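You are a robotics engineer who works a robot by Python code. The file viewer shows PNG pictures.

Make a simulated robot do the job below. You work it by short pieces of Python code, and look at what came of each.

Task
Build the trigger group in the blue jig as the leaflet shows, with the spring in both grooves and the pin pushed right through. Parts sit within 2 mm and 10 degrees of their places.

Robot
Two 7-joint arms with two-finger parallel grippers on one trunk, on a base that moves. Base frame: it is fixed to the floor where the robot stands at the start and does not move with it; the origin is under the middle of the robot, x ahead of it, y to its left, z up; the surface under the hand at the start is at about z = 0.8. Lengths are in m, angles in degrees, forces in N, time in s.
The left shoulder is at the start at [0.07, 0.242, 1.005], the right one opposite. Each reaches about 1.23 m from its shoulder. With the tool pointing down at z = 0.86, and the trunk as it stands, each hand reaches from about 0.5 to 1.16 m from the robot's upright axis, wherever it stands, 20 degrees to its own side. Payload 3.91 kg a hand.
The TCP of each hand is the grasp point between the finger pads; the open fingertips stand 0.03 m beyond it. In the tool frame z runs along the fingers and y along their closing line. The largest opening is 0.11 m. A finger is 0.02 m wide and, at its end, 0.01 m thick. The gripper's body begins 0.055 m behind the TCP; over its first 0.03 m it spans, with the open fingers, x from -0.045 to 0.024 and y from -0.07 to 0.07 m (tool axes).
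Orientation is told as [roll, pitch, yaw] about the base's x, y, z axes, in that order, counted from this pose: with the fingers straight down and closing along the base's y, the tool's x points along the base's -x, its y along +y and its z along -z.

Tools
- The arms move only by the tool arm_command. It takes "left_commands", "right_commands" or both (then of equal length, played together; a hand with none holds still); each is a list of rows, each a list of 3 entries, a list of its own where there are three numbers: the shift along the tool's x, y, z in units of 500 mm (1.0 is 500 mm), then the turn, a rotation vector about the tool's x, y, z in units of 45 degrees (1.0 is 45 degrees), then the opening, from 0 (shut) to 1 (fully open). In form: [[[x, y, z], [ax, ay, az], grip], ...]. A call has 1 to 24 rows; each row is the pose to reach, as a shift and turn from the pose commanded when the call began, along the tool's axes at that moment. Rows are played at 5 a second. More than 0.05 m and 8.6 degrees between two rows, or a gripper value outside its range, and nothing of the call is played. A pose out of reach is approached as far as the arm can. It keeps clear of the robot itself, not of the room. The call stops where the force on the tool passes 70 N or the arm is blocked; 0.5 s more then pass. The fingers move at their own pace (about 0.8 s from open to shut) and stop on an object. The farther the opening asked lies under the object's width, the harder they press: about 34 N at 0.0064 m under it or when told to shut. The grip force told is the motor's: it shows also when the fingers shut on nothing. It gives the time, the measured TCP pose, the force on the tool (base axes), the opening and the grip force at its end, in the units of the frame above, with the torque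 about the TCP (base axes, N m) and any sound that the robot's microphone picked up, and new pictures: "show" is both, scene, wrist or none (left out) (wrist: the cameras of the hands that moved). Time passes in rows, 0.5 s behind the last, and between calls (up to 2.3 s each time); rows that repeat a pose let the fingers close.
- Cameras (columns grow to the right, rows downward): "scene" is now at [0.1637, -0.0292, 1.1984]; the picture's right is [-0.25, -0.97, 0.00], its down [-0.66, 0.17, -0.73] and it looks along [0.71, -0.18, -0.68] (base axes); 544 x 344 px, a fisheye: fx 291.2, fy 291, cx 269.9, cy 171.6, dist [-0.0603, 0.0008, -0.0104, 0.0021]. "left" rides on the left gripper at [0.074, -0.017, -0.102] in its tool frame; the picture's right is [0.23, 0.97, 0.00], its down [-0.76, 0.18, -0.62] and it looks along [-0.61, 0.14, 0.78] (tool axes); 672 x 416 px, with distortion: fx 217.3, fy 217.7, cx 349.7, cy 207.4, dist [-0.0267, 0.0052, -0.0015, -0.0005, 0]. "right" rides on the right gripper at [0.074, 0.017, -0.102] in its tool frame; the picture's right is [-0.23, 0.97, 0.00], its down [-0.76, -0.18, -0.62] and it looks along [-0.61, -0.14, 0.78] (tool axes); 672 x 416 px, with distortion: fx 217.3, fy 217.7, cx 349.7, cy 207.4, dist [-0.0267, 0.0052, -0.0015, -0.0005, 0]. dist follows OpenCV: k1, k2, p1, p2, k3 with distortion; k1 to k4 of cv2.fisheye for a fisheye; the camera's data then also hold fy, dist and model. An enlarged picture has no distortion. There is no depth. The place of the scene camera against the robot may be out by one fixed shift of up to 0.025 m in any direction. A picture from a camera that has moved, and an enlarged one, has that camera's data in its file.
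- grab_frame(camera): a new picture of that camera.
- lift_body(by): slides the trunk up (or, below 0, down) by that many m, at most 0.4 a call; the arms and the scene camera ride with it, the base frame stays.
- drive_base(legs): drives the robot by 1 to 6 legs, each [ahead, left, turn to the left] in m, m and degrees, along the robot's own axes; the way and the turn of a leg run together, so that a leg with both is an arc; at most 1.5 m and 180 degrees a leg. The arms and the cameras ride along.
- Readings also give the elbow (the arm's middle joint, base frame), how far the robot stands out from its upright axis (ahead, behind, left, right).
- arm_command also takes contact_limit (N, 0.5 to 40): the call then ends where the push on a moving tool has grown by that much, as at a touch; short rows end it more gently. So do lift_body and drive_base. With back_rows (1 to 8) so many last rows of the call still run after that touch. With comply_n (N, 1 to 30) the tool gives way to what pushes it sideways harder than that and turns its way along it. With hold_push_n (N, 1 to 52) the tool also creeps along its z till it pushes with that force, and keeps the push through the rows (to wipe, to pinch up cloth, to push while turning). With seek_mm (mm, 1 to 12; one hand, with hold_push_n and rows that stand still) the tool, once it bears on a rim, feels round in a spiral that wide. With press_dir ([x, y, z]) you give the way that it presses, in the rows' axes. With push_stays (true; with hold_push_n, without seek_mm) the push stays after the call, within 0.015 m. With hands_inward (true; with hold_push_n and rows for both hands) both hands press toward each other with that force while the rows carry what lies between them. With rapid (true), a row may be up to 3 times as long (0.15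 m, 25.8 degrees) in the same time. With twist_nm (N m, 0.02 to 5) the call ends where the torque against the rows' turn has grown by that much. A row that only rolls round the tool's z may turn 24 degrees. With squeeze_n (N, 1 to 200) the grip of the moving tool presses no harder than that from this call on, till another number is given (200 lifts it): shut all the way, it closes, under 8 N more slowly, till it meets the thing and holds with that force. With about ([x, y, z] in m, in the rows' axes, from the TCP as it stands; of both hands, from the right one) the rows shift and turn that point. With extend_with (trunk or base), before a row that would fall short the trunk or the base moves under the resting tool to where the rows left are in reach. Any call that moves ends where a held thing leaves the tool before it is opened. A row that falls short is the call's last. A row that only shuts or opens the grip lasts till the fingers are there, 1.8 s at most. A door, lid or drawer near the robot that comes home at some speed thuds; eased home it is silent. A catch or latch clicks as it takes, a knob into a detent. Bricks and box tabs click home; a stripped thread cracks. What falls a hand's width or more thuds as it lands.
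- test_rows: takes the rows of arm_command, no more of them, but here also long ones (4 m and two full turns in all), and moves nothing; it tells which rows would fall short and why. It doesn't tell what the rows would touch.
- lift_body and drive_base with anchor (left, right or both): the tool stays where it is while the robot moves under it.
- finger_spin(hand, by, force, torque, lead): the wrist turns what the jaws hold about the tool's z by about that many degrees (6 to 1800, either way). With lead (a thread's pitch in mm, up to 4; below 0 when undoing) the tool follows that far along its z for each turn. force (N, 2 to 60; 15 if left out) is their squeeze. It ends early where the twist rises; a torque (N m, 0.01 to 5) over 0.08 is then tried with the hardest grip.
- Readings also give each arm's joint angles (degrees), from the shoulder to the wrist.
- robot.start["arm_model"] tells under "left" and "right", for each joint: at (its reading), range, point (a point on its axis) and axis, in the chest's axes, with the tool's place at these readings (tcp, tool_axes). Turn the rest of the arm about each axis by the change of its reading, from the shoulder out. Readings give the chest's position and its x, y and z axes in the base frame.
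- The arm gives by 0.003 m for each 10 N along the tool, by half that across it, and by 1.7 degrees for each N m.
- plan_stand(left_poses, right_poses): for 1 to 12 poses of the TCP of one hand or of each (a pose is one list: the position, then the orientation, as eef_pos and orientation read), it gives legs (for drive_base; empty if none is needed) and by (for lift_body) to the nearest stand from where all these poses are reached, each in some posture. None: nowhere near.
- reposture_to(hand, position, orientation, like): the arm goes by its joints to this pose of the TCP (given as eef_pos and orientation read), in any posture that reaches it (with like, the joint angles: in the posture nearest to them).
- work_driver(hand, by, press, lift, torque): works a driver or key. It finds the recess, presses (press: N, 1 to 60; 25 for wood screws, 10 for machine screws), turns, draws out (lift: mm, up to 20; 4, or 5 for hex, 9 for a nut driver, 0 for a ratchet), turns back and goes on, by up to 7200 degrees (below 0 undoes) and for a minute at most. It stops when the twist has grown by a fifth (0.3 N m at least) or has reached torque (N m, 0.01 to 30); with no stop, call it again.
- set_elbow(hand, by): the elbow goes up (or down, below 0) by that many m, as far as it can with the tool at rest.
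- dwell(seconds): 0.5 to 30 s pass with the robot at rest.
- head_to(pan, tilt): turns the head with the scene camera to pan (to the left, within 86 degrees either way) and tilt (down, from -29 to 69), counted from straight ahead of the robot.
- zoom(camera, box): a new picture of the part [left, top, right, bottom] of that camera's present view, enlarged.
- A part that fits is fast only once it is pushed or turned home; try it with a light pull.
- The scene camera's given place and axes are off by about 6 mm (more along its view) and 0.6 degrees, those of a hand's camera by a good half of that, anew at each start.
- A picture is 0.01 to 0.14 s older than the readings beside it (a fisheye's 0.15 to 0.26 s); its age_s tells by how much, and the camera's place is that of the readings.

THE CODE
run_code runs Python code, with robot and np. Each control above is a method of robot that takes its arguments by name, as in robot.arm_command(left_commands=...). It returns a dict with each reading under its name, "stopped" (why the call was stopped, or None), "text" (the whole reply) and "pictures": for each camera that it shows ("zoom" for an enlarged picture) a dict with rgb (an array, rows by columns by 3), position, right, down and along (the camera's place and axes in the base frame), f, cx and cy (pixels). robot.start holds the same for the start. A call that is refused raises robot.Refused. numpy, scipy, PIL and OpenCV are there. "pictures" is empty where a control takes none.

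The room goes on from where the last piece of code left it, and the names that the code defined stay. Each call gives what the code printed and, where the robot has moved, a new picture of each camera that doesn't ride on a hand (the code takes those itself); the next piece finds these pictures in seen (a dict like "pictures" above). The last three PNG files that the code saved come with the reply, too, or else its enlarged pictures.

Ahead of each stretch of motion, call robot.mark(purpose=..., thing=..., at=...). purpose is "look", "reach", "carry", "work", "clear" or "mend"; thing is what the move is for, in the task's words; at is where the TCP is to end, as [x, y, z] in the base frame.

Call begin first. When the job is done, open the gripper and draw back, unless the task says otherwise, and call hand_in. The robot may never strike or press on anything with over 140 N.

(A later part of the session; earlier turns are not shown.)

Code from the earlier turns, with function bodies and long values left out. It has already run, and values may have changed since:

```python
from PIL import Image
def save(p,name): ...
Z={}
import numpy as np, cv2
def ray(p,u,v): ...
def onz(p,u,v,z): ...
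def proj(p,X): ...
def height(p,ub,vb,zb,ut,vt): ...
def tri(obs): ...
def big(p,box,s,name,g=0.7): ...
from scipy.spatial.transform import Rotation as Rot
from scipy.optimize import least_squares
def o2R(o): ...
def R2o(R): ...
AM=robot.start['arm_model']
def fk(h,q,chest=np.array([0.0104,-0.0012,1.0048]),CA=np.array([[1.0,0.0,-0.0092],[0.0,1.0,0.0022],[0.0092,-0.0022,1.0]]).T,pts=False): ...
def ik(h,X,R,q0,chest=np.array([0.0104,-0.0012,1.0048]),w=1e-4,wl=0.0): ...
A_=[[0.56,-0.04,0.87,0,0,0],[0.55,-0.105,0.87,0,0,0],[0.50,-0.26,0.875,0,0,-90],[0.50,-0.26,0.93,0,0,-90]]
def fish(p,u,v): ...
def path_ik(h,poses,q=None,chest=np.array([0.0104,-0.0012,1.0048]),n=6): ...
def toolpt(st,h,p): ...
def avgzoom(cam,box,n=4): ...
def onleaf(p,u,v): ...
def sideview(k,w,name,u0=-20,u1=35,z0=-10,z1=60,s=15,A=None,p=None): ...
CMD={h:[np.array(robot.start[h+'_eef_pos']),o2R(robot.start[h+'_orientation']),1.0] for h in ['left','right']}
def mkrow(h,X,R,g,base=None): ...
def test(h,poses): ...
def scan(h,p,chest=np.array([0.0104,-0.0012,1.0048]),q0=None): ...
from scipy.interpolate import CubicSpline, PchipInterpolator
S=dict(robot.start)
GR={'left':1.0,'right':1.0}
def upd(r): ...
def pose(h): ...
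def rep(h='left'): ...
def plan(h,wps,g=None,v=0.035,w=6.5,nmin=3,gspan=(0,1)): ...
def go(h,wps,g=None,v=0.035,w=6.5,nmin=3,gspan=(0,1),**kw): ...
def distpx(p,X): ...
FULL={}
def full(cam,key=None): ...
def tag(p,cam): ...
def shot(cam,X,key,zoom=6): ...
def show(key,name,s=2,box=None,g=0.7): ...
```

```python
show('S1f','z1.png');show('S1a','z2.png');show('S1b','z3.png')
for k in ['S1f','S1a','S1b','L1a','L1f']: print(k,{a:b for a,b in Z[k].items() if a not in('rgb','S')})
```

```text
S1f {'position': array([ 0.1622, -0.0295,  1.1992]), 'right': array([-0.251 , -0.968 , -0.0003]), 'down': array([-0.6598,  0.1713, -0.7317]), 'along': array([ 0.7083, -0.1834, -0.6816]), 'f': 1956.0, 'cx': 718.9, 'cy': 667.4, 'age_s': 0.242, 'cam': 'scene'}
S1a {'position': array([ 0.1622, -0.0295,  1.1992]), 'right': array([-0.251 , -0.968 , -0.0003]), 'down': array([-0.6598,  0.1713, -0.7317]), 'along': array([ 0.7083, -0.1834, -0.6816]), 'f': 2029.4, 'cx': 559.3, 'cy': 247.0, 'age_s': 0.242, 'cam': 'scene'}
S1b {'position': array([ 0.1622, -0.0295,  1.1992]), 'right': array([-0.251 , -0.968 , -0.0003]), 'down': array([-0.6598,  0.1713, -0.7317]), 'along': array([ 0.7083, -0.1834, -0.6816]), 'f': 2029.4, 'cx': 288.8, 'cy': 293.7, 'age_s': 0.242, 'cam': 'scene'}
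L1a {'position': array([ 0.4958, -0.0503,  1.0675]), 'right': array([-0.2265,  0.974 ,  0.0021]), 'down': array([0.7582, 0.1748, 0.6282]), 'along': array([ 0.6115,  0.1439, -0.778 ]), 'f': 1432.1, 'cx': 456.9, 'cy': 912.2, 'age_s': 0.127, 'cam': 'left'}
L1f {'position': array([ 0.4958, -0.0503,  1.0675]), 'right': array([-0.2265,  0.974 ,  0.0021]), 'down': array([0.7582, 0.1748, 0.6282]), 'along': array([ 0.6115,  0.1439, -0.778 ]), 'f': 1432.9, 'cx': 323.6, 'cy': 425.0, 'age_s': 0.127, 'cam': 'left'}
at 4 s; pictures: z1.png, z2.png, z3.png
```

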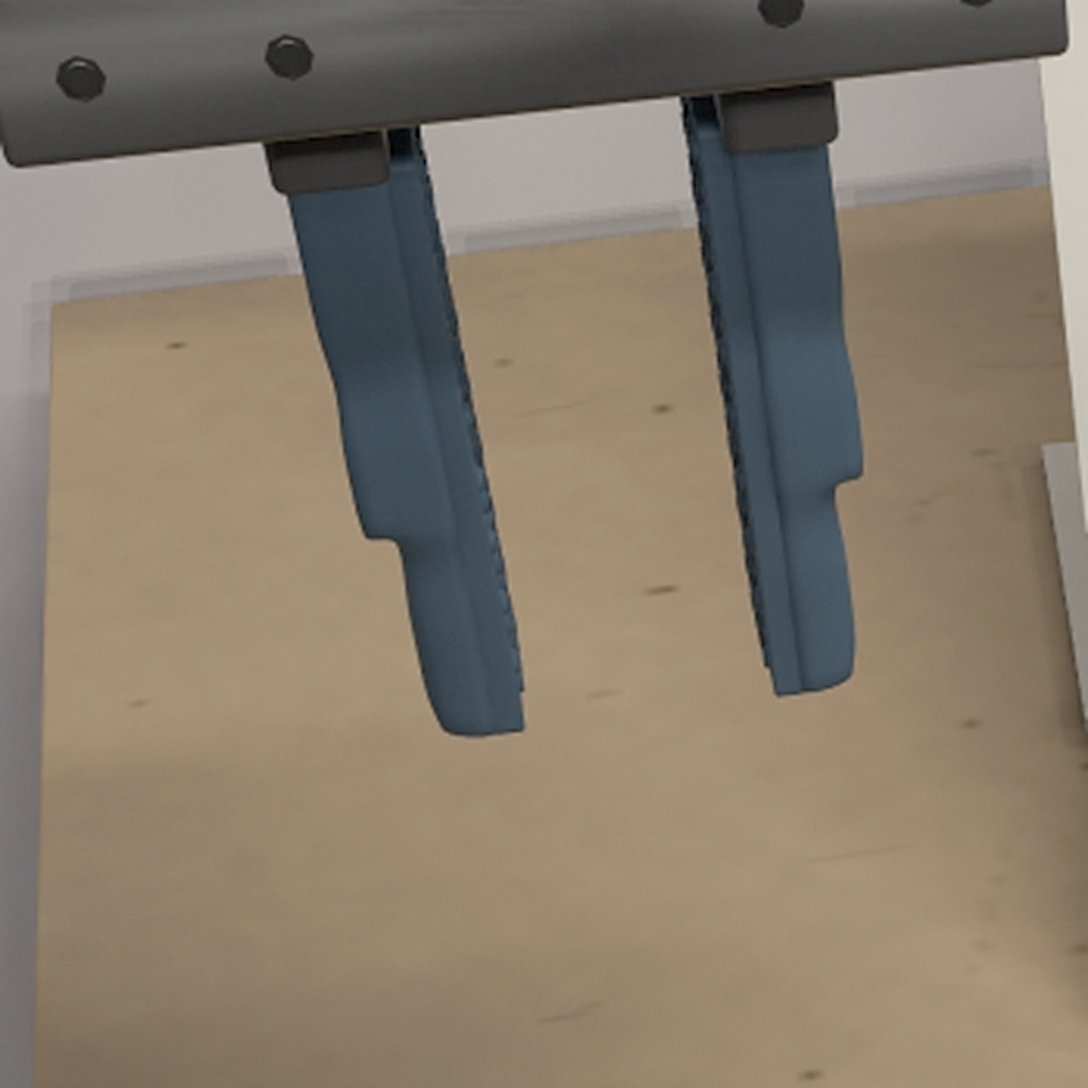

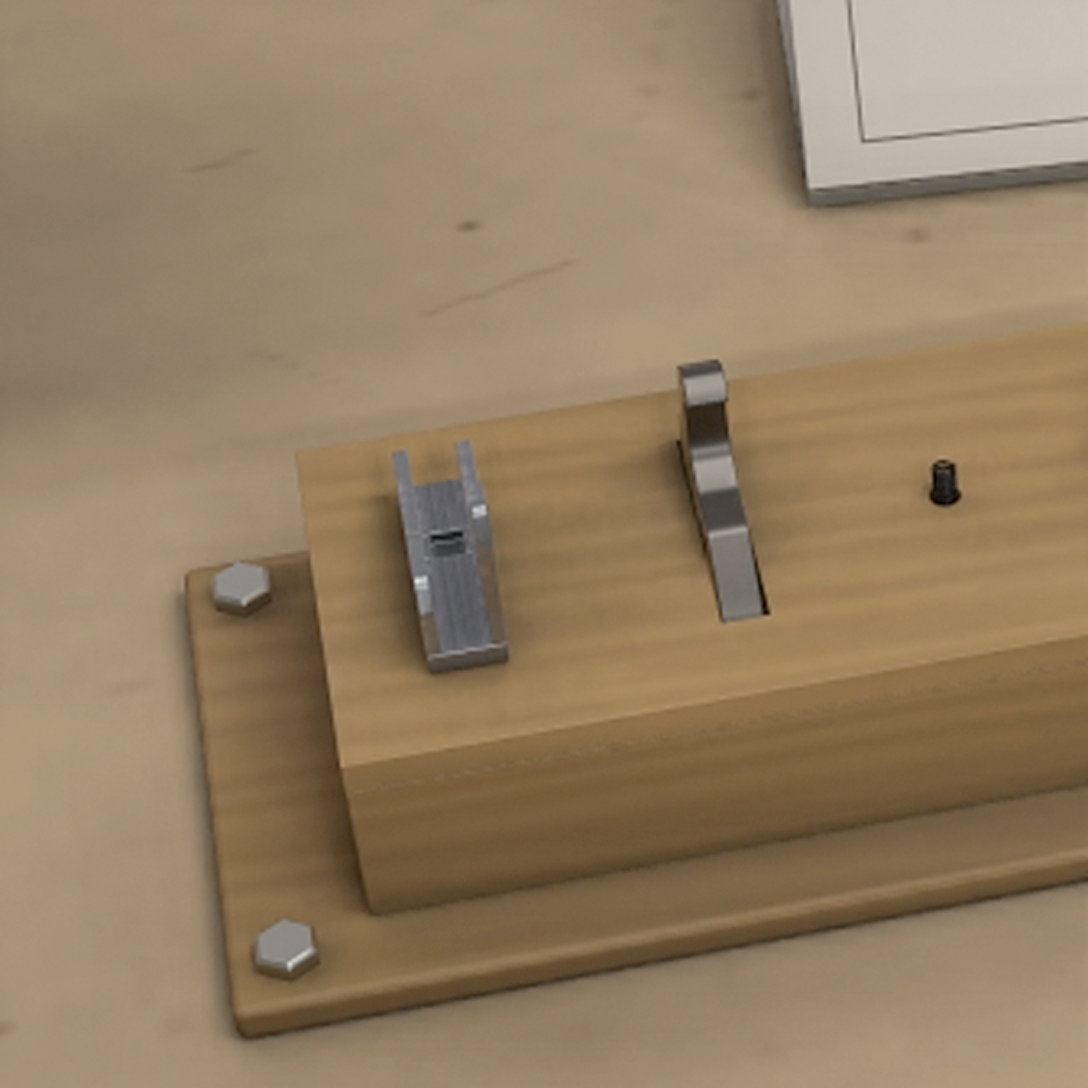

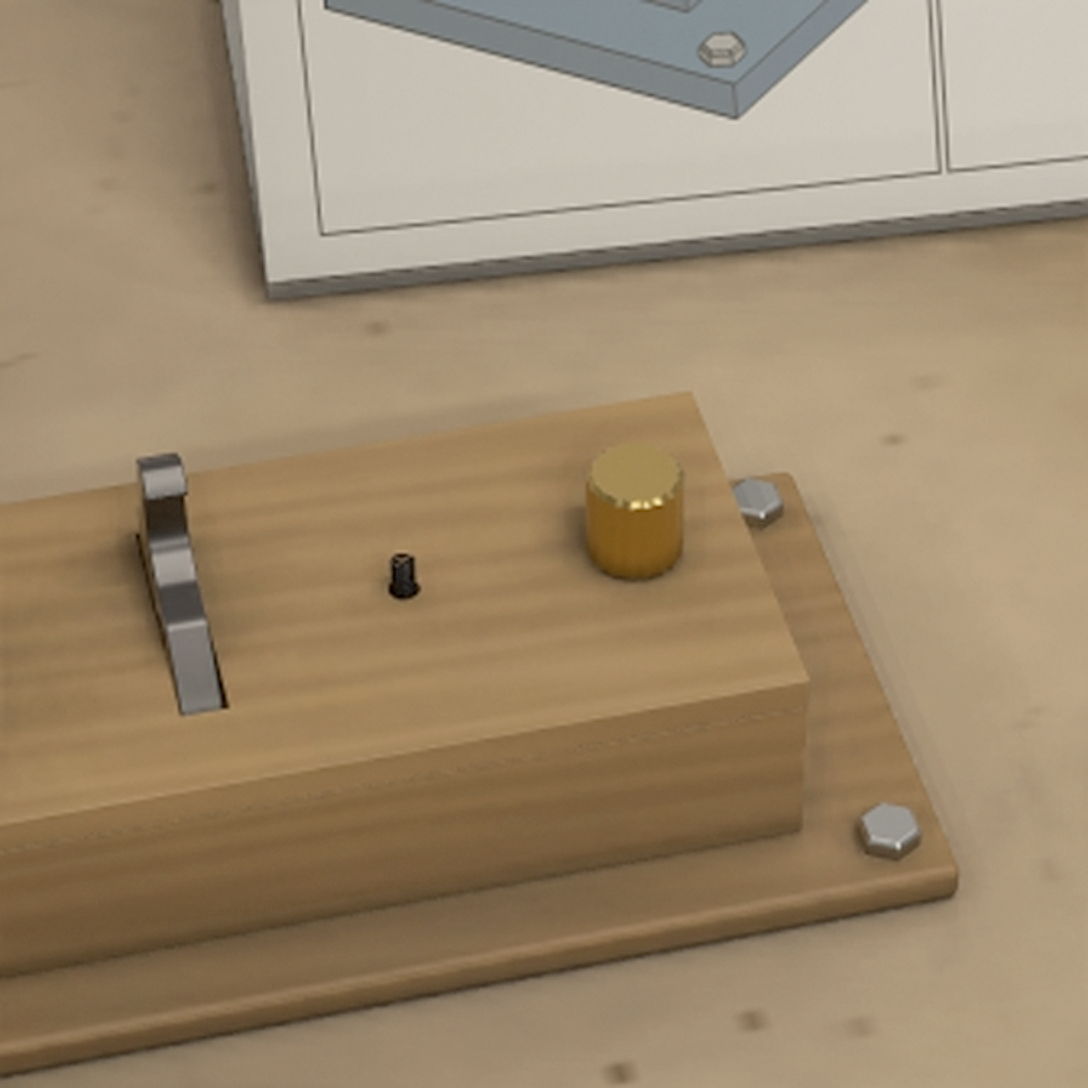

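```python
def camT(p):
    R=np.c_[p['right'],p['down'],p['along']];U,_,Vt=np.linalg.svd(R);return np.array(p['position']),U@Vt
def he(p,S_):
    c,Rc=camT(p);X=np.array(S_['left_eef_pos']);R=o2R(S_['left_orientation']);return R.T@(c-X),R.T@Rc
for k in ['lf1','lf2']: Z[k]['cam']='left';Z[k]['S']=dict(robot.start)
h0=[he(Z[k],Z[k]['S']) for k in ['lf1','L1a']];print(h0)
HEt=np.mean([h[0] for h in h0],0);HER=Rot.from_matrix([h[1] for h in h0]).mean().as_matrix()
STOP={}
def addstop(n,key):
    c,Rc=camT(Z[key]);R=Rc@HER.T;STOP[n]=dict(X=c-R@HEt,R=R,w=Z[key]['S']['left_gripper_width'])
addstop(0,'lf1');addstop(1,'L1a')
VS={'lf1':0,'lf2':0}
def stopof(k): return VS[k] if k in VS else int(''.join(ch for ch in k[1:3] if ch.isdigit()))
PAR={} # name:(init,prior sigma)
def par(n,v,s): 
    v=np.atleast_1d(np.array(v,float));PAR[n]=(v,np.broadcast_to(np.array(s,float),v.shape).copy())
par('het',[0,0,0],0.004);par('her',[0,0,0],np.radians(.35));par('sct',[0,0,0],0.015);par('scr',[0,0,0],np.radians(.6))
par('pad',[0.0098,0.0005,0.03],[0.0005,0.0005,0.0003])
par('hold',[0.55,-0.088,0.835,0,0.03,0.064,0.027],[1,1,1,1,1,1,1])
OBS=[];PTS={}
def rv(v): return Rot.from_rotvec(v).as_matrix()
def Rz(a): return np.array([[np.cos(a),-np.sin(a),0],[np.sin(a),np.cos(a),0],[0,0,1]])
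def toolT(P,n):
    s=STOP[n];d=P.get('t%d'%n,np.zeros(6));return s['X']+d[:3],rv(d[3:])@s['R']
def camP(P,k):
    p=Z[k];n=stopof(k)
    if p['cam']=='left':
        X,R=toolT(P,n);return X+R@(HEt+P['het']),R@rv(P['her'])@HER
    c,Rc=camT(p);d=P.get('s%d'%n,np.zeros(6))
    return c+P['sct']+d[:3],rv(d[3:])@rv(P['scr'])@Rc
def padpt(sx,sy):
    def f(P,n):
        X,R=toolT(P,n);a=P['pad'];return X+R@np.array([sx*a[0],sy*(STOP[n]['w']/2+a[1]),a[2]])
    return f
for nm,sx,sy in [('pFm',1,-1),('pRm',-1,-1),('pFp',1,1),('pRp',-1,1)]: PTS[nm]=padpt(sx,sy)
def holdpt(sx,sy,b):
    return lambda P,n:P['hold'][:3]+Rz(P['hold'][3])@np.array([sx*P['hold'][4],sy*P['hold'][5],-b*P['hold'][6]])
for nm,a in {'hFL':(1,1,0),'hFR':(1,-1,0),'hNL':(-1,1,0),'hNR':(-1,-1,0),'hNLb':(-1,1,1),'hNRb':(-1,-1,1)}.items(): PTS[nm]=holdpt(*a)
def freept(nm,X):
    par(nm,X,1.0);PTS[nm]=lambda P,n:P[nm]
def topt(nm,xy):
    par(nm,xy,1.0);PTS[nm]=lambda P,n:np.r_[P[nm],P['hold'][2]]
for nm in ['bFL','bNL','sprT','knobT']: freept(nm,[0.55,-0.08,0.83])
for nm in ['slotP','slotM']: topt(nm,[0.535,-0.075])
def ob(k,d,s=2,off=(0,0),sig=1.0):
    for nm,uv in d.items(): OBS.append((k,nm,(np.array(uv)+0.5)/s-0.5+off,sig))
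ob('L1a',{'hFL':(1115,795),'bFL':(1206,765),'sprT':(73,128)})
ob('L1b',{'hFR':(355,614),'sprT':(982,356),'knobT':(475,254)})
ob('L1c',{'hNL':(1058,290),'hNLb':(1012,245),'bNL':(1175,226),'slotM':(226,292),'slotP':(316,316)})
ob('L1d',{'hNR':(493,119),'hNRb':(662,133)})
ob('S1a',{'hFL':(296,452),'hNL':(341,768),'hNLb':(371,914),'bFL':(241,582),'bNL':(286,942),'slotP':(723,621),'slotM':(770,614),'sprT':(943,466)})
ob('S1b',{'hFR':(692,392),'hNR':(808,680),'hNRb':(801,831),'knobT':(635,473),'sprT':(402,559)})
ob('L1f',{'pFm':(427,223),'pFp':(1001,348)})
ob('lf1',{'pFm':(677,110),'pRm':(675,343)},off=(100,0));ob('lf2',{'pFp':(333,101),'pRp':(226,294)},off=(100,0))
ob('S1f',{'pFp':(525,729),'pFm':(777,696)})
SOL={}
def prj(P,k,X,cam=None):
    c,R=cam or camP(P,k);d=(np.array(X)-c)@R;p=Z[k];return np.stack([p['cx']+p['f']*d[...,0]/d[...,2],p['cy']+p['f']*d[...,1]/d[...,2]],-1)
EXTRA=[]
def solve(verbose=1.8):
    global SOL,COV
    for k,nm,uv,sg in OBS:
        n=stopof(k)
        if 't%d'%n not in PAR: par('t%d'%n,np.zeros(6),[2e-4]*3+[np.radians(.06)]*3)
        if Z[k]['cam']=='scene' and 's%d'%n not in PAR: par('s%d'%n,np.zeros(6),[2e-4]*3+[np.radians(.04)]*3)
    names=list(PAR);ix=np.cumsum([0]+[len(PAR[n][0]) for n in names])
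    x0=np.concatenate([PAR[n][0] for n in names]);sg=np.concatenate([PAR[n][1] for n in names])
    xs=np.concatenate([SOL[n] if n in SOL and len(SOL[n])==len(PAR[n][0]) else PAR[n][0] for n in names])
    un=lambda x:{n:x[ix[i]:ix[i+1]] for i,n in enumerate(names)}
    def f(x):
        P=un(x);C={k:camP(P,k) for k in set(o[0] for o in OBS)}
        return np.concatenate([(prj(P,k,PTS[nm](P,stopof(k)),C[k])-uv)/s for k,nm,uv,s in OBS]+[(x-x0)/sg]+[np.atleast_1d(e(P)) for e in EXTRA])
    r=least_squares(f,xs,x_scale=1e-3,loss='soft_l1',f_scale=2.0,max_nfev=30);SOL=un(r.x)
    COV=un(np.sqrt(np.diag(np.linalg.inv(r.jac.T@r.jac))))
    e=r.fun[:2*len(OBS)].reshape(-1,2);print('rms',e.std().round(2),'n',len(OBS))
    for o,ee in zip(OBS,e):
        if np.abs(ee).max()>verbose: print('  ',o[0],o[1],ee.round(1))
def pp(*ns):
    for n in ns: print(n,(SOL[n]*1000).round(2),'+-',(COV[n]*1000).round(2))
solve();pp('het','her','sct','scr','pad','hold','sprT','knobT','slotP','slotM','t1')
def rayc(k,u,v,s=2,off=(0,0)):
    u,v=(np.array([u,v])+0.5)/s-0.5+off
    c,R=camP(SOL,k);p=Z[k];d=R@np.array([(u-p['cx'])/p['f'],(v-p['cy'])/p['f'],1]);return c,d/np.linalg.norm(d)
def onp(k,u,v,val,ax=2,s=2,off=(0,0)):
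    c,d=rayc(k,u,v,s,off);return c+d*(val-c[ax])/d[ax]
def tric(obs):
    A=np.zeros((3,3));bb=np.zeros(3);R=[]
    for o_ in obs:
        o,d=rayc(*o_);M=np.eye(3)-np.outer(d,d);A+=M;bb+=M@o;R.append((o,M))
    X=np.linalg.solve(A,bb)
    return X,[round(float(np.linalg.norm(M@(X-o))*1000),2) for o,M in R]
print('tail +y',tric([('L1a',996,615),('S1a',398,452)]),'tail -y',tric([('L1a',886,588),('S1a',463,442)]))
print('floor front',tric([('L1a',1060,102),('S1a',468,654)]))
```

```text
[(array([ 0.0732, -0.0164, -0.1014]), array([[ 0.224 , -0.7614, -0.6083],
       [ 0.9746,  0.1739,  0.1412],
       [-0.0017, -0.6245,  0.781 ]])), (array([ 0.0734, -0.0183, -0.1002]), array([[ 0.2281, -0.7589, -0.6099],
       [ 0.9736,  0.1784,  0.1422],
       [ 0.0008, -0.6263,  0.7796]]))]
rms 44.99 n 34
   L1a hFL [-2.1 -0.5]
   L1a bFL [-126.6 -116.4]
   L1a sprT [-4.6 -3.7]
   L1b sprT [-5.2 -3.4]
   L1b knobT [122.6  -0.2]
   L1c bNL [-241.1   -0.4]
   S1a hFL [-1.9  1.1]
   S1a hNLb [0.2 2.5]
   S1a bFL [ 98.1 -11.6]
   S1a bNL [133.5 -66.1]
   S1a sprT [3.  0.6]
   S1b hFR [-2.8 -0.2]
   S1b knobT [-49.   34.8]
   S1b sprT [3.  0.8]
   L1f pFm [3.5 0.6]
   lf1 pFm [-1.9  0.7]
   lf1 pRm [-1.8  1.4]
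   lf2 pRp [ 2.1 -1.7]
het [ 3.16 -1.73 -0.12] +- [0.57 0.53 1.48]
her [ 3.49 -2.82 -2.21] +- [2.9  3.53 2.14]
sct [1.07 1.03 1.27] +- [12.56  4.24  3.43]
scr [-0.23 -0.23  1.99] +- [3.84 5.47 4.86]
pad [ 9.55  0.49 31.65] +- [0.1  0.15 1.4 ]
hold [547.91 -86.   836.02   0.56  29.4   64.61  28.32] +- [12.73  3.31  2.01  2.35  0.22  0.5   0.39]
sprT [ 547.72 -104.45  841.04] +- [12.73  3.34  2.01]
knobT [ 545.62 -121.33  842.23] +- [16.43 32.24 33.85]
slotP [531.63 -71.19] +- [12.71  3.3 ]
slotM [531.64 -77.44] +- [12.71  3.3 ]
t1 [ 9.38 -2.59 -0.41 -1.14 -2.03 -0.44] +- [12.71  3.27  0.34  1.24  1.67  1.08]
tail +y (array([ 0.5633, -0.0348,  0.8458]), [0.13, 0.13]) tail -y (array([ 0.5633, -0.0431,  0.8456]), [0.17, 0.17])
floor front (array([ 0.5312, -0.0385,  0.8389]), [0.42, 0.42])
at 4 s; pictures: none, as the robot has not moved
```

```python
r=robot.grab_frame(camera='left');print(r['text'],list(r.keys()));print({a:b for a,b in r['pictures']['left'].items() if a!='rgb'})
print({k:S[k] for k in ['chest position','chest axes','robot x, y, heading','right_eef_pos','trunk travel left (down, up)']})
print(fk('left',S['left_joint angles'],np.array(S['chest position']),np.array(S['chest axes']).T))
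print(Z['L1']['position'],Z['L1e']['position'])
r=robot.grab_frame(camera='right');print(r['pictures']['right']['position'])
```

```text
taken ['stopped', 'text', 'taken', 'pictures']
{'position': array([ 0.4958, -0.0503,  1.0675]), 'right': array([-0.2265,  0.974 ,  0.0021]), 'down': array([0.7582, 0.1748, 0.6282]), 'along': array([ 0.6115,  0.1439, -0.778 ]), 'f': 217.3, 'cx': 349.7, 'cy': 207.4, 'fy': 217.7, 'dist': array([-0.0267,  0.0052, -0.0015, -0.0005,  0.    ]), 'model': 'radial', 'age_s': 0.127}
{'chest position': [0.008, -0.0029, 1.0062], 'chest axes': [[1.0, 0.0, -0.008], [0.0, 1.0, 0.0024], [0.008, -0.0024, 1.0]], 'robot x, y, heading': [-0.0037, -0.0015, -0.2], 'right_eef_pos': [0.6168, -0.4073, 1.1016], 'trunk travel left (down, up)': [-0.45, 0.49]}
(array([ 0.5602, -0.0311,  0.9747]), array([[-0.9999,  0.0033,  0.0138],
       [ 0.0034,  1.    ,  0.001 ],
       [-0.0138,  0.0011, -0.9999]]))
[ 0.4958 -0.0503  1.0675] [ 0.4958 -0.0503  1.0675]
[ 0.5431 -0.3904  1.2042]
at 4 s; pictures: none, as the robot has not moved
```

```python
HEt=np.array([0.074,-0.017,-0.102])
addstop(0,'lf1');addstop(1,'L1a')
TS=[7e-4]*3+[np.radians(.12)]*3;SS=[8e-4]*3+[np.radians(.08)]*3
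for n in list(PAR):
    if n[0] in 'ts' and n[1:].isdigit(): del PAR[n]
def solve(verbose=1.8):
    global SOL,COV
    for k,nm,uv,sg in OBS:
        n=stopof(k)
        if 't%d'%n not in PAR: par('t%d'%n,np.zeros(6),TS)
        if Z[k]['cam']=='scene' and 's%d'%n not in PAR: par('s%d'%n,np.zeros(6),SS)
    names=list(PAR);ix=np.cumsum([0]+[len(PAR[n][0]) for n in names])
    x0=np.concatenate([PAR[n][0] for n in names]);sg=np.concatenate([PAR[n][1] for n in names])
    xs=np.concatenate([SOL[n] if n in SOL and len(SOL[n])==len(PAR[n][0]) else PAR[n][0] for n in names])
    un=lambda x:{n:x[ix[i]:ix[i+1]] for i,n in enumerate(names)}
    def f(x):
        P=un(x);C={k:camP(P,k) for k in set(o[0] for o in OBS)}
        return np.concatenate([(prj(P,k,PTS[nm](P,stopof(k)),C[k])-uv)/s for k,nm,uv,s in OBS]+[(x-x0)/sg]+[np.atleast_1d(e(P)) for e in EXTRA])
    x=xs.copy()
    for it in range(7):
        r0=f(x);J=np.stack([(f(x+1e-6*np.eye(len(x))[i])-r0)/1e-6 for i in range(len(x))],1)
        w=np.ones(len(r0)) if it<2 else 1/np.sqrt(1+(r0/2.5)**2)
        dx=np.linalg.lstsq(J*np.sqrt(w)[:,None],-r0*np.sqrt(w),rcond=None)[0];x+=dx
        if it>=2 and np.abs(dx).max()<2e-5: break
    SOL=un(x);COV=un(np.sqrt(np.diag(np.linalg.inv(J.T@J))))
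    e=f(x)[:2*len(OBS)].reshape(-1,2);print('rms',e.std().round(2),'n',len(OBS))
    for o,ee in zip(OBS,e):
        if np.abs(ee).max()>verbose: print('  ',o[0],o[1],ee.round(1))
SOL={}
solve();pp('het','her','sct','scr','pad','hold','sprT','knobT','slotP','slotM','t1','bFL','bNL')
print('tail +y',tric([('L1a',996,615),('S1a',398,452)]),'tail -y',tric([('L1a',886,588),('S1a',463,442)]))
print('floor front',tric([('L1a',1060,102),('S1a',468,654)]))
# does the scene picture shift as its reported pose says?
X=np.array([0.52,-0.06,0.835]);pa=proj(Z['a'],X);pb=proj(Z['S1a'],X)
A=cv2.getRectSubPix(cv2.cvtColor(Z['a']['rgb'],cv2.COLOR_RGB2GRAY).astype(np.float32),(256,256),tuple(map(float,pa)))
B=cv2.getRectSubPix(cv2.cvtColor(Z['S1a']['rgb'],cv2.COLOR_RGB2GRAY).astype(np.float32),(256,256),tuple(map(float,pb)))
print('unexplained',cv2.phaseCorrelate(A,B,cv2.createHanningWindow((256,256),cv2.CV_32F)),'predicted',pb-[Z['S1a']['cx'],Z['S1a']['cy']]-pa+[Z['a']['cx'],Z['a']['cy']])
```

```text
rms 0.49 n 34
   L1c hNLb [2.2 0.7]
het [ 3.07 -1.69 -2.18] +- [0.49 0.44 0.52]
her [ 7.55 -0.96 -3.28] +- [2.44 3.31 1.72]
sct [-13.1   -2.91   8.85] +- [2.38 2.38 2.9 ]
scr [ 3.54  5.34 14.73] +- [3.1  5.18 4.  ]
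pad [ 9.66  0.85 30.02] +- [0.08 0.1  0.3 ]
hold [538.55 -84.39 835.35   3.1   29.79  65.56  28.66] +- [0.85 0.8  1.35 2.66 0.16 0.37 0.33]
sprT [ 538.66 -102.3   840.81] +- [0.84 0.82 1.35]
knobT [ 538.74 -134.13  849.26] +- [0.86 0.92 1.35]
slotP [522.09 -69.37] +- [0.82 0.77]
slotM [522.11 -75.7 ] +- [0.82 0.78]
t1 [ 0.03  0.01 -0.02  1.06 -0.06 -0.54] +- [0.7  0.7  0.7  1.87 2.   2.06]
bFL [572.12  -7.67 809.38] +- [1.04 0.82 1.8 ]
bNL [504.33  -7.81 809.36] +- [0.84 0.8  1.56]
tail +y (array([ 0.5543, -0.0322,  0.8447]), [0.07, 0.07]) tail -y (array([ 0.5543, -0.0407,  0.8446]), [0.02, 0.02])
floor front (array([ 0.5217, -0.0362,  0.8379]), [0.4, 0.4])
unexplained ((0.23114873006238668, 0.2256007632603172), 0.8344195759855211) predicted [-1.3713  0.712 ]
at 4 s; pictures: none, as the robot has not moved
```

```python
def ortho(k,O,ea,eb,ra,rb,s=25,step=2,g=0.7,name=None,lab=(0,0)):
    # picture right = ea, picture up = eb ; ra, rb in mm about O
    A,B=np.meshgrid(ra[0]+(np.arange(int((ra[1]-ra[0])*s)))/s,rb[1]-(np.arange(int((rb[1]-rb[0])*s)))/s)
    X=np.array(O)+A[...,None]*np.array(ea)/1000+B[...,None]*np.array(eb)/1000
    uv=prj(SOL,k,X).astype(np.float32)
    im=cv2.remap(Z[k]['rgb'],uv[...,0],uv[...,1],cv2.INTER_CUBIC);im=(255*(im/255.)**g).astype(np.uint8)
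    if step:
        ov=im.copy()
        for a in np.arange(np.ceil(ra[0]/step)*step,ra[1],step):
            x=int(round((a-ra[0])*s));cv2.line(ov,(x,0),(x,im.shape[0]),(255,255,0) if a else (255,0,0),1);cv2.putText(im,'%g'%(a+lab[0]),(x+2,12),0,0.45,(255,0,0),1);cv2.putText(ov,'%g'%(a+lab[0]),(x+2,12),0,0.45,(255,0,0),1)
        for b in np.arange(np.ceil(rb[0]/step)*step,rb[1],step):
            y=int(round((rb[1]-b)*s));cv2.line(ov,(0,y),(im.shape[1],y),(255,255,0) if b else (255,0,0),1);cv2.putText(im,'%g'%(b+lab[1]),(2,y-2),0,0.45,(255,0,0),1);cv2.putText(ov,'%g'%(b+lab[1]),(2,y-2),0,0.45,(255,0,0),1)
        im=cv2.addWeighted(im,0.72,ov,0.28,0)
    if name: Image.fromarray(im).save(name)
    return im
EX,EY,EZ=np.eye(3)
hz=SOL['hold'][2]
Image.fromarray(np.vstack([ortho('L1a',[0.5286,-0.0364,hz+dz],EX,EY,(-14,30),(-8,8),s=28) for dz in (0.0032,0.0093)])).save('z1.png')
Image.fromarray(np.vstack([ortho('S1a',[0.5286,-0.0364,hz+dz],EX,EY,(-14,30),(-8,8),s=28) for dz in (0.0,0.0032)])).save('z2.png')
```

```text
at 4 s; pictures: z1.png, z2.png
```

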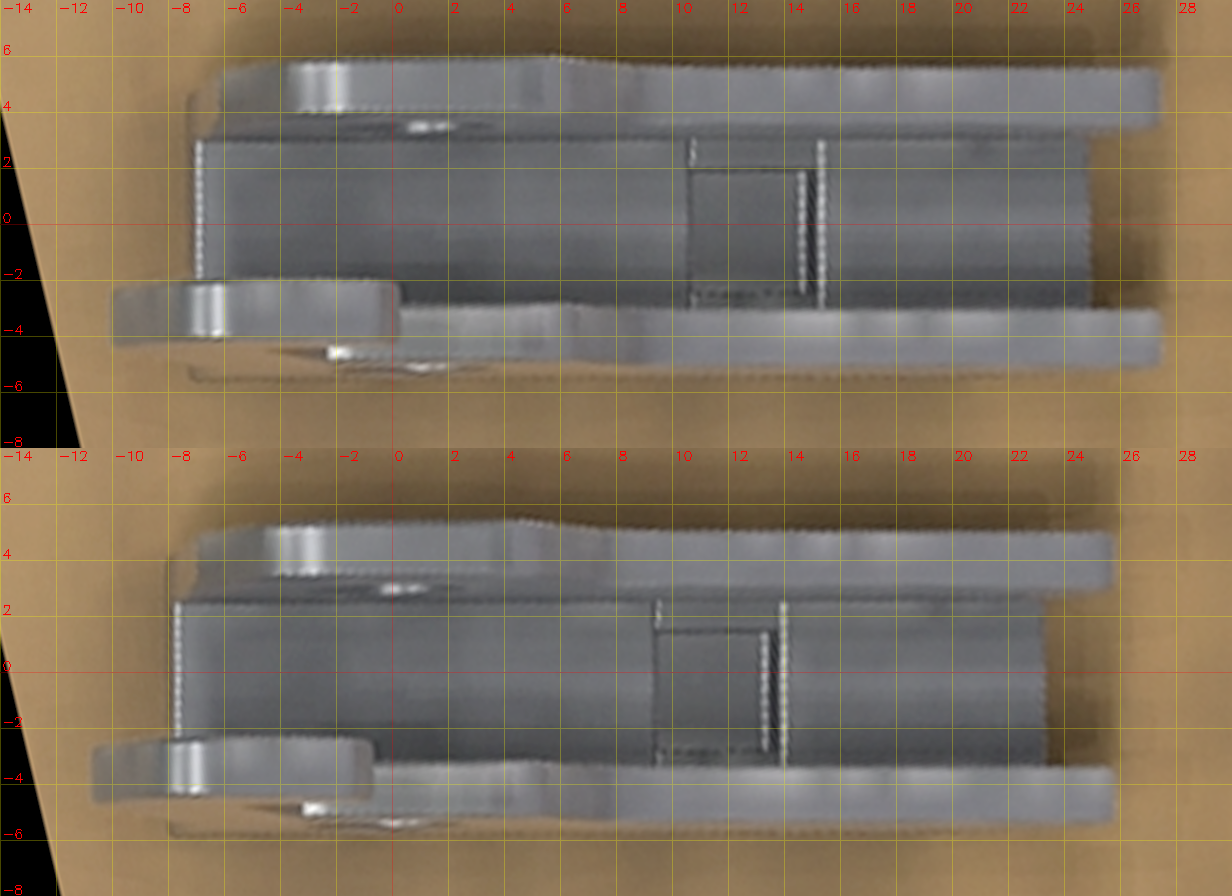

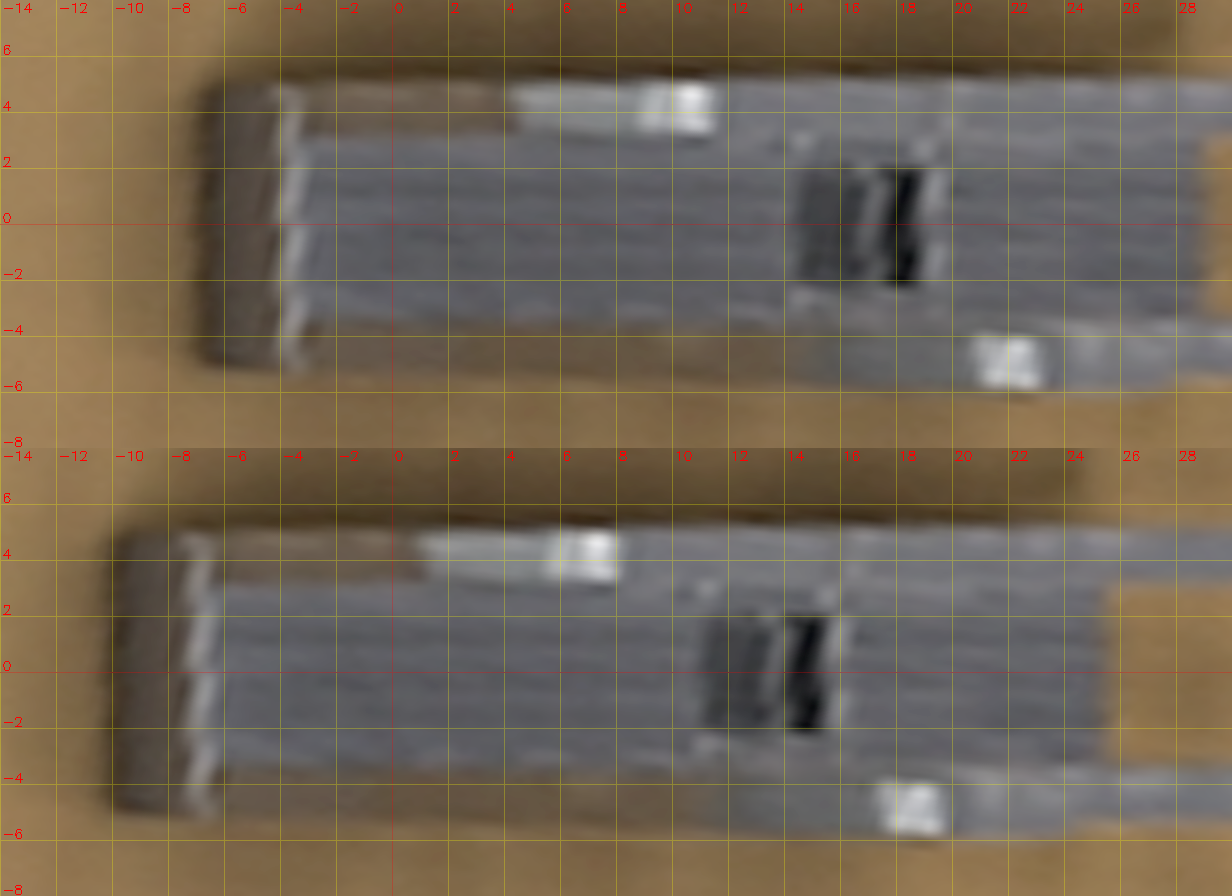

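```python
NS=[1];CUR={}
def pose(h):
    if h=='left' and CUR.get('t')==S['time']: return toolT(SOL,NS[0])
    return np.array(S[h+'_eef_pos'],float),o2R(S[h+'_orientation'])
CUR['t']=S['time']
def newstop():
    NS[0]+=1;n=NS[0];full('left','L%d'%n);full('scene','S%d'%n);addstop(n,'L%d'%n);CUR['t']=S['time']
    print('stop',n,'cam-derived',STOP[n]['X'],R2o(STOP[n]['R']).round(2),'reading',S['left_eef_pos'],S['left_orientation']);return n
TRIG=np.array([0.5286,-0.0364,hz])
G1=TRIG+[0.0185,0,0.0058+0.03]
robot.mark(purpose='reach',thing='trigger',at=list(G1))
go('left',[(G1+[0.002,0,0.04],[0,0,0]),(G1+[0,0,0.010],None)],g=0.22,v=0.018)
print('target',G1+[0,0,0.01])
n=newstop()
shot('left',TRIG+[0.008,0,0.008],'L2a');shot('left',[0.535,-0.09,0.835],'L2b');shot('left',[0.513,-0.035,0.835],'L2c');shot('left',[0.54,-0.14,0.84],'L2d');shot('scene',TRIG+[0.01,-0.02,0.01],'S2a');shot('scene',[0.54,-0.125,0.835],'S2b')
show('L2a','z1.png');show('L2b','z2.png');show('S2a','z3.png')
```

```text
t 5.6 stop None pos [0.5476, -0.0358, 0.8825] ori [0.0, 0.1, -0.1] F [0.0, -0.6, -0.3] T [-0.04, -0.01, -0.03] w 0.0242 gf 0.1 q [95.5, 28.2, -87.0, 124.7, 96.8, -91.7, 96.6]
  | left joints allow a turn about the tool's z of: [260.0, -80.0]
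target [ 0.5471 -0.0364  0.8811]
stop 2 cam-derived [ 0.5484 -0.037   0.8805] [-0.08  0.25  0.04] reading [0.5476, -0.0358, 0.8825] [0.0, 0.1, -0.1]
at 6 s; pictures: scene, z1.png, z2.png, z3.png
```

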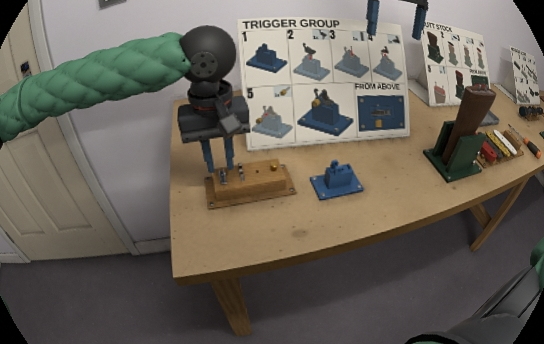

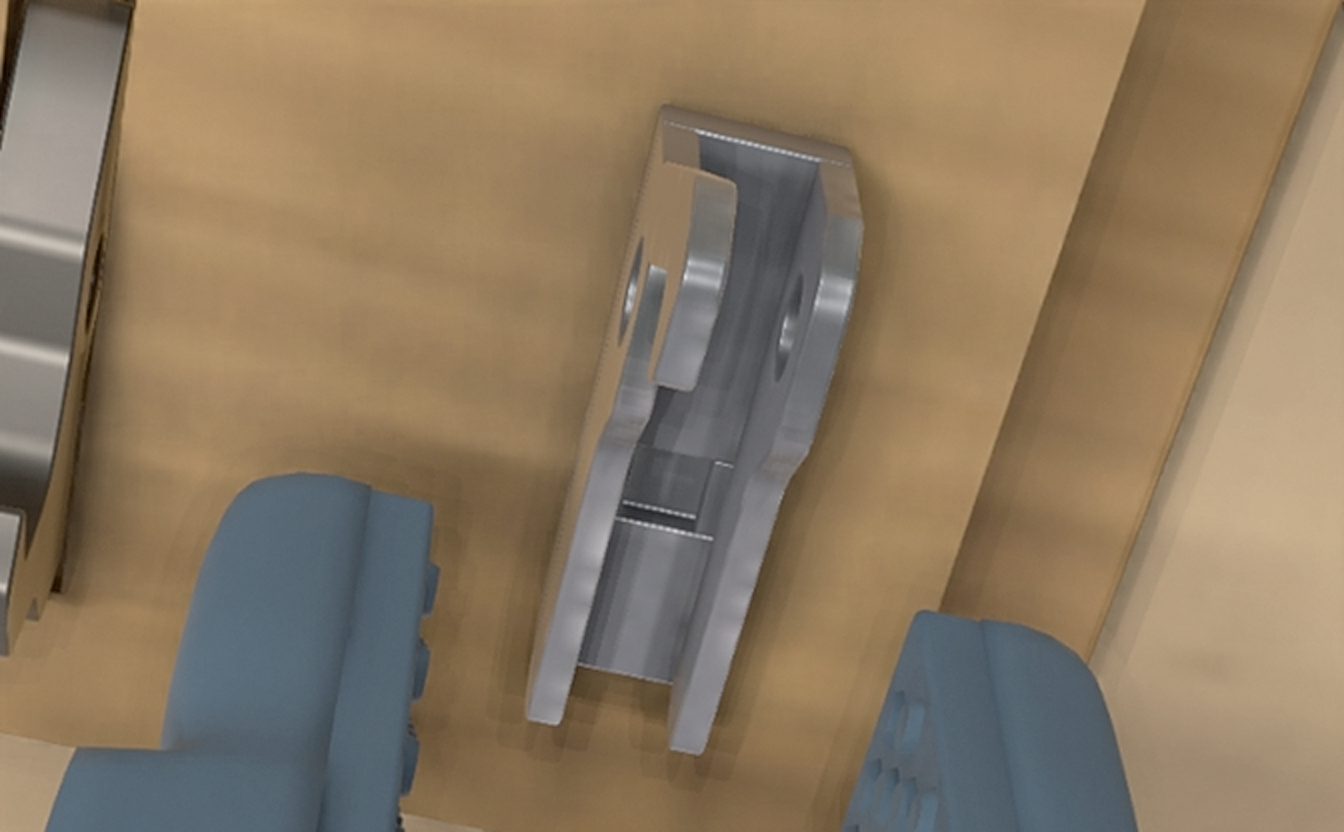

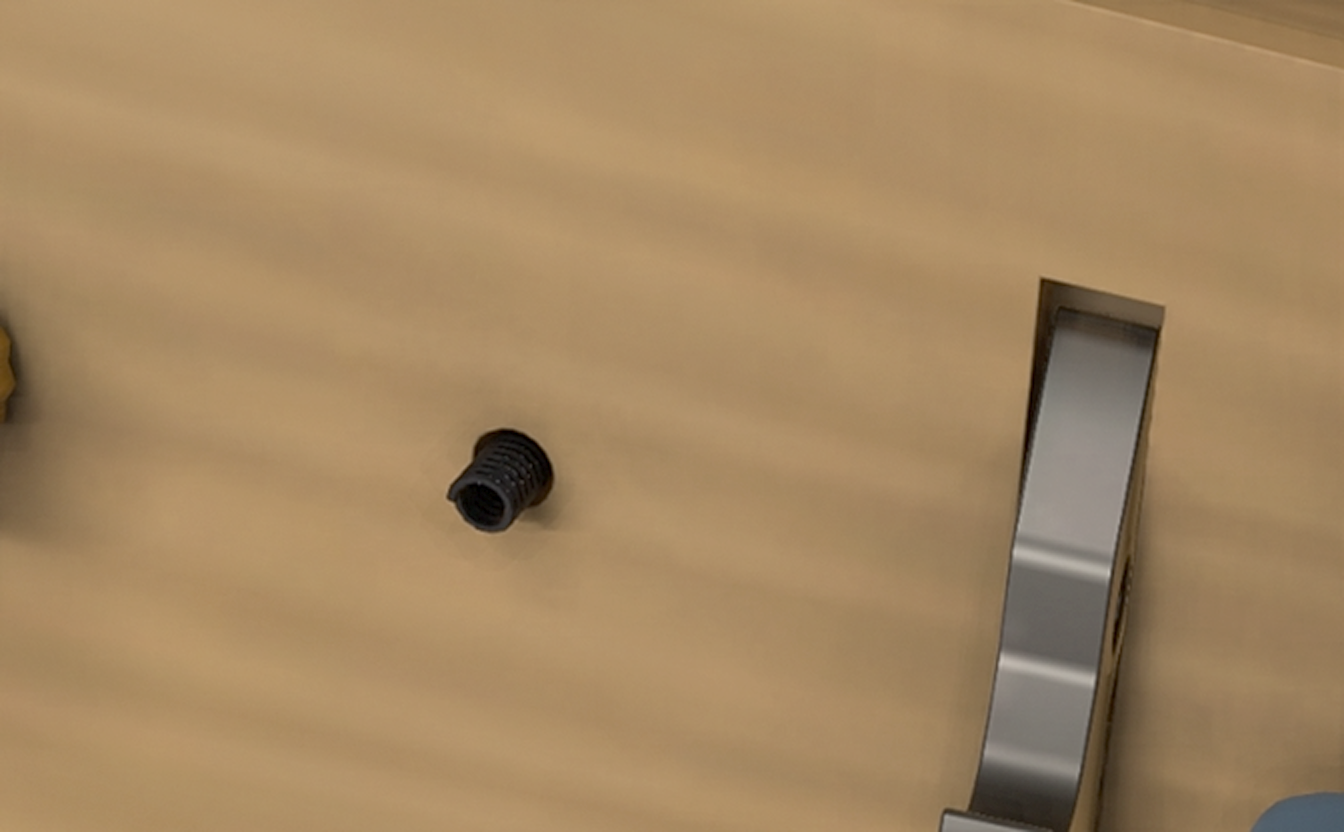

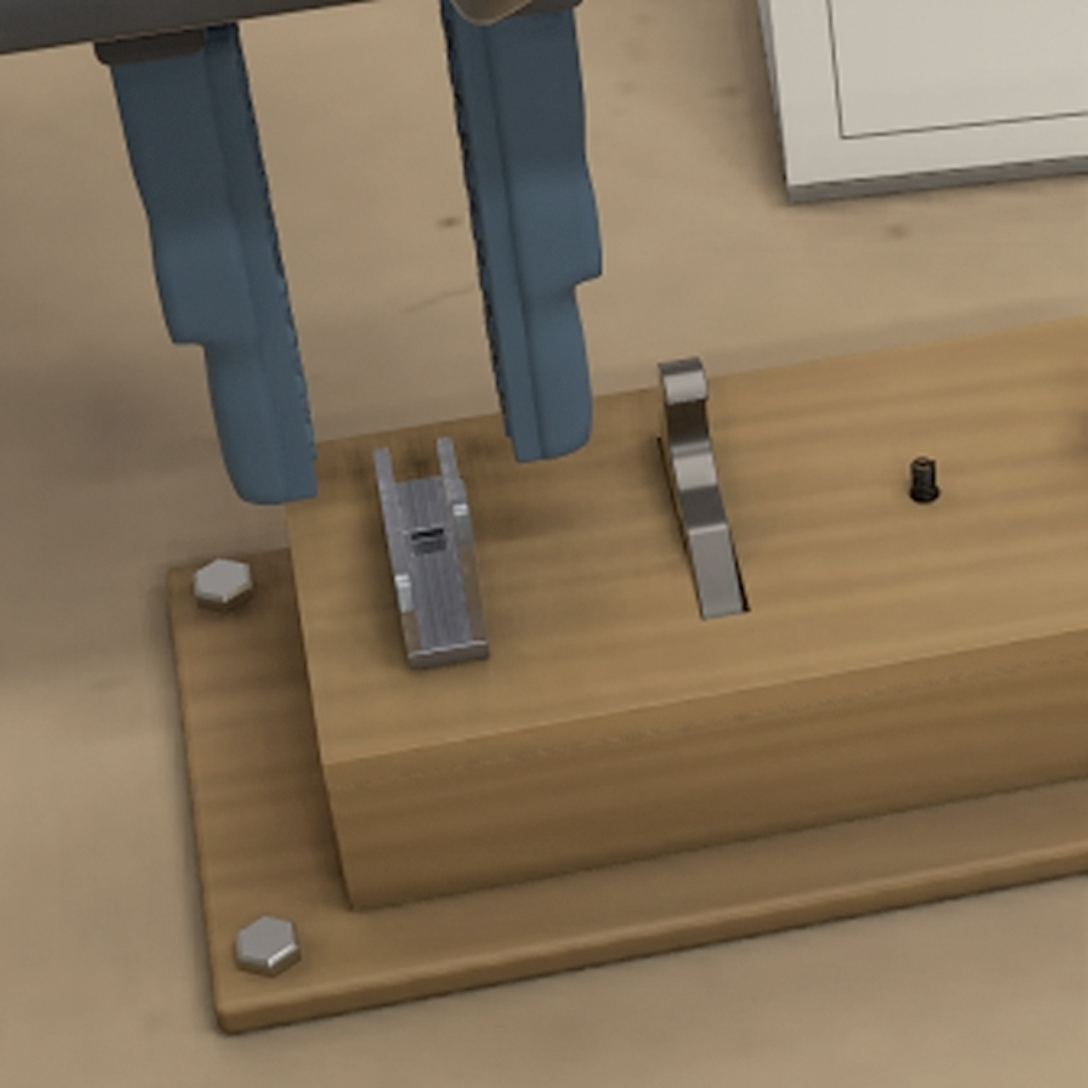

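```python
shot('left',[0.51,-0.145,0.835],'L2e')
show('L2c','z1.png');show('L2e','z2.png');show('S2b','z3.png')
```

```text
at 6 s; pictures: z1.png, z2.png, z3.png
```

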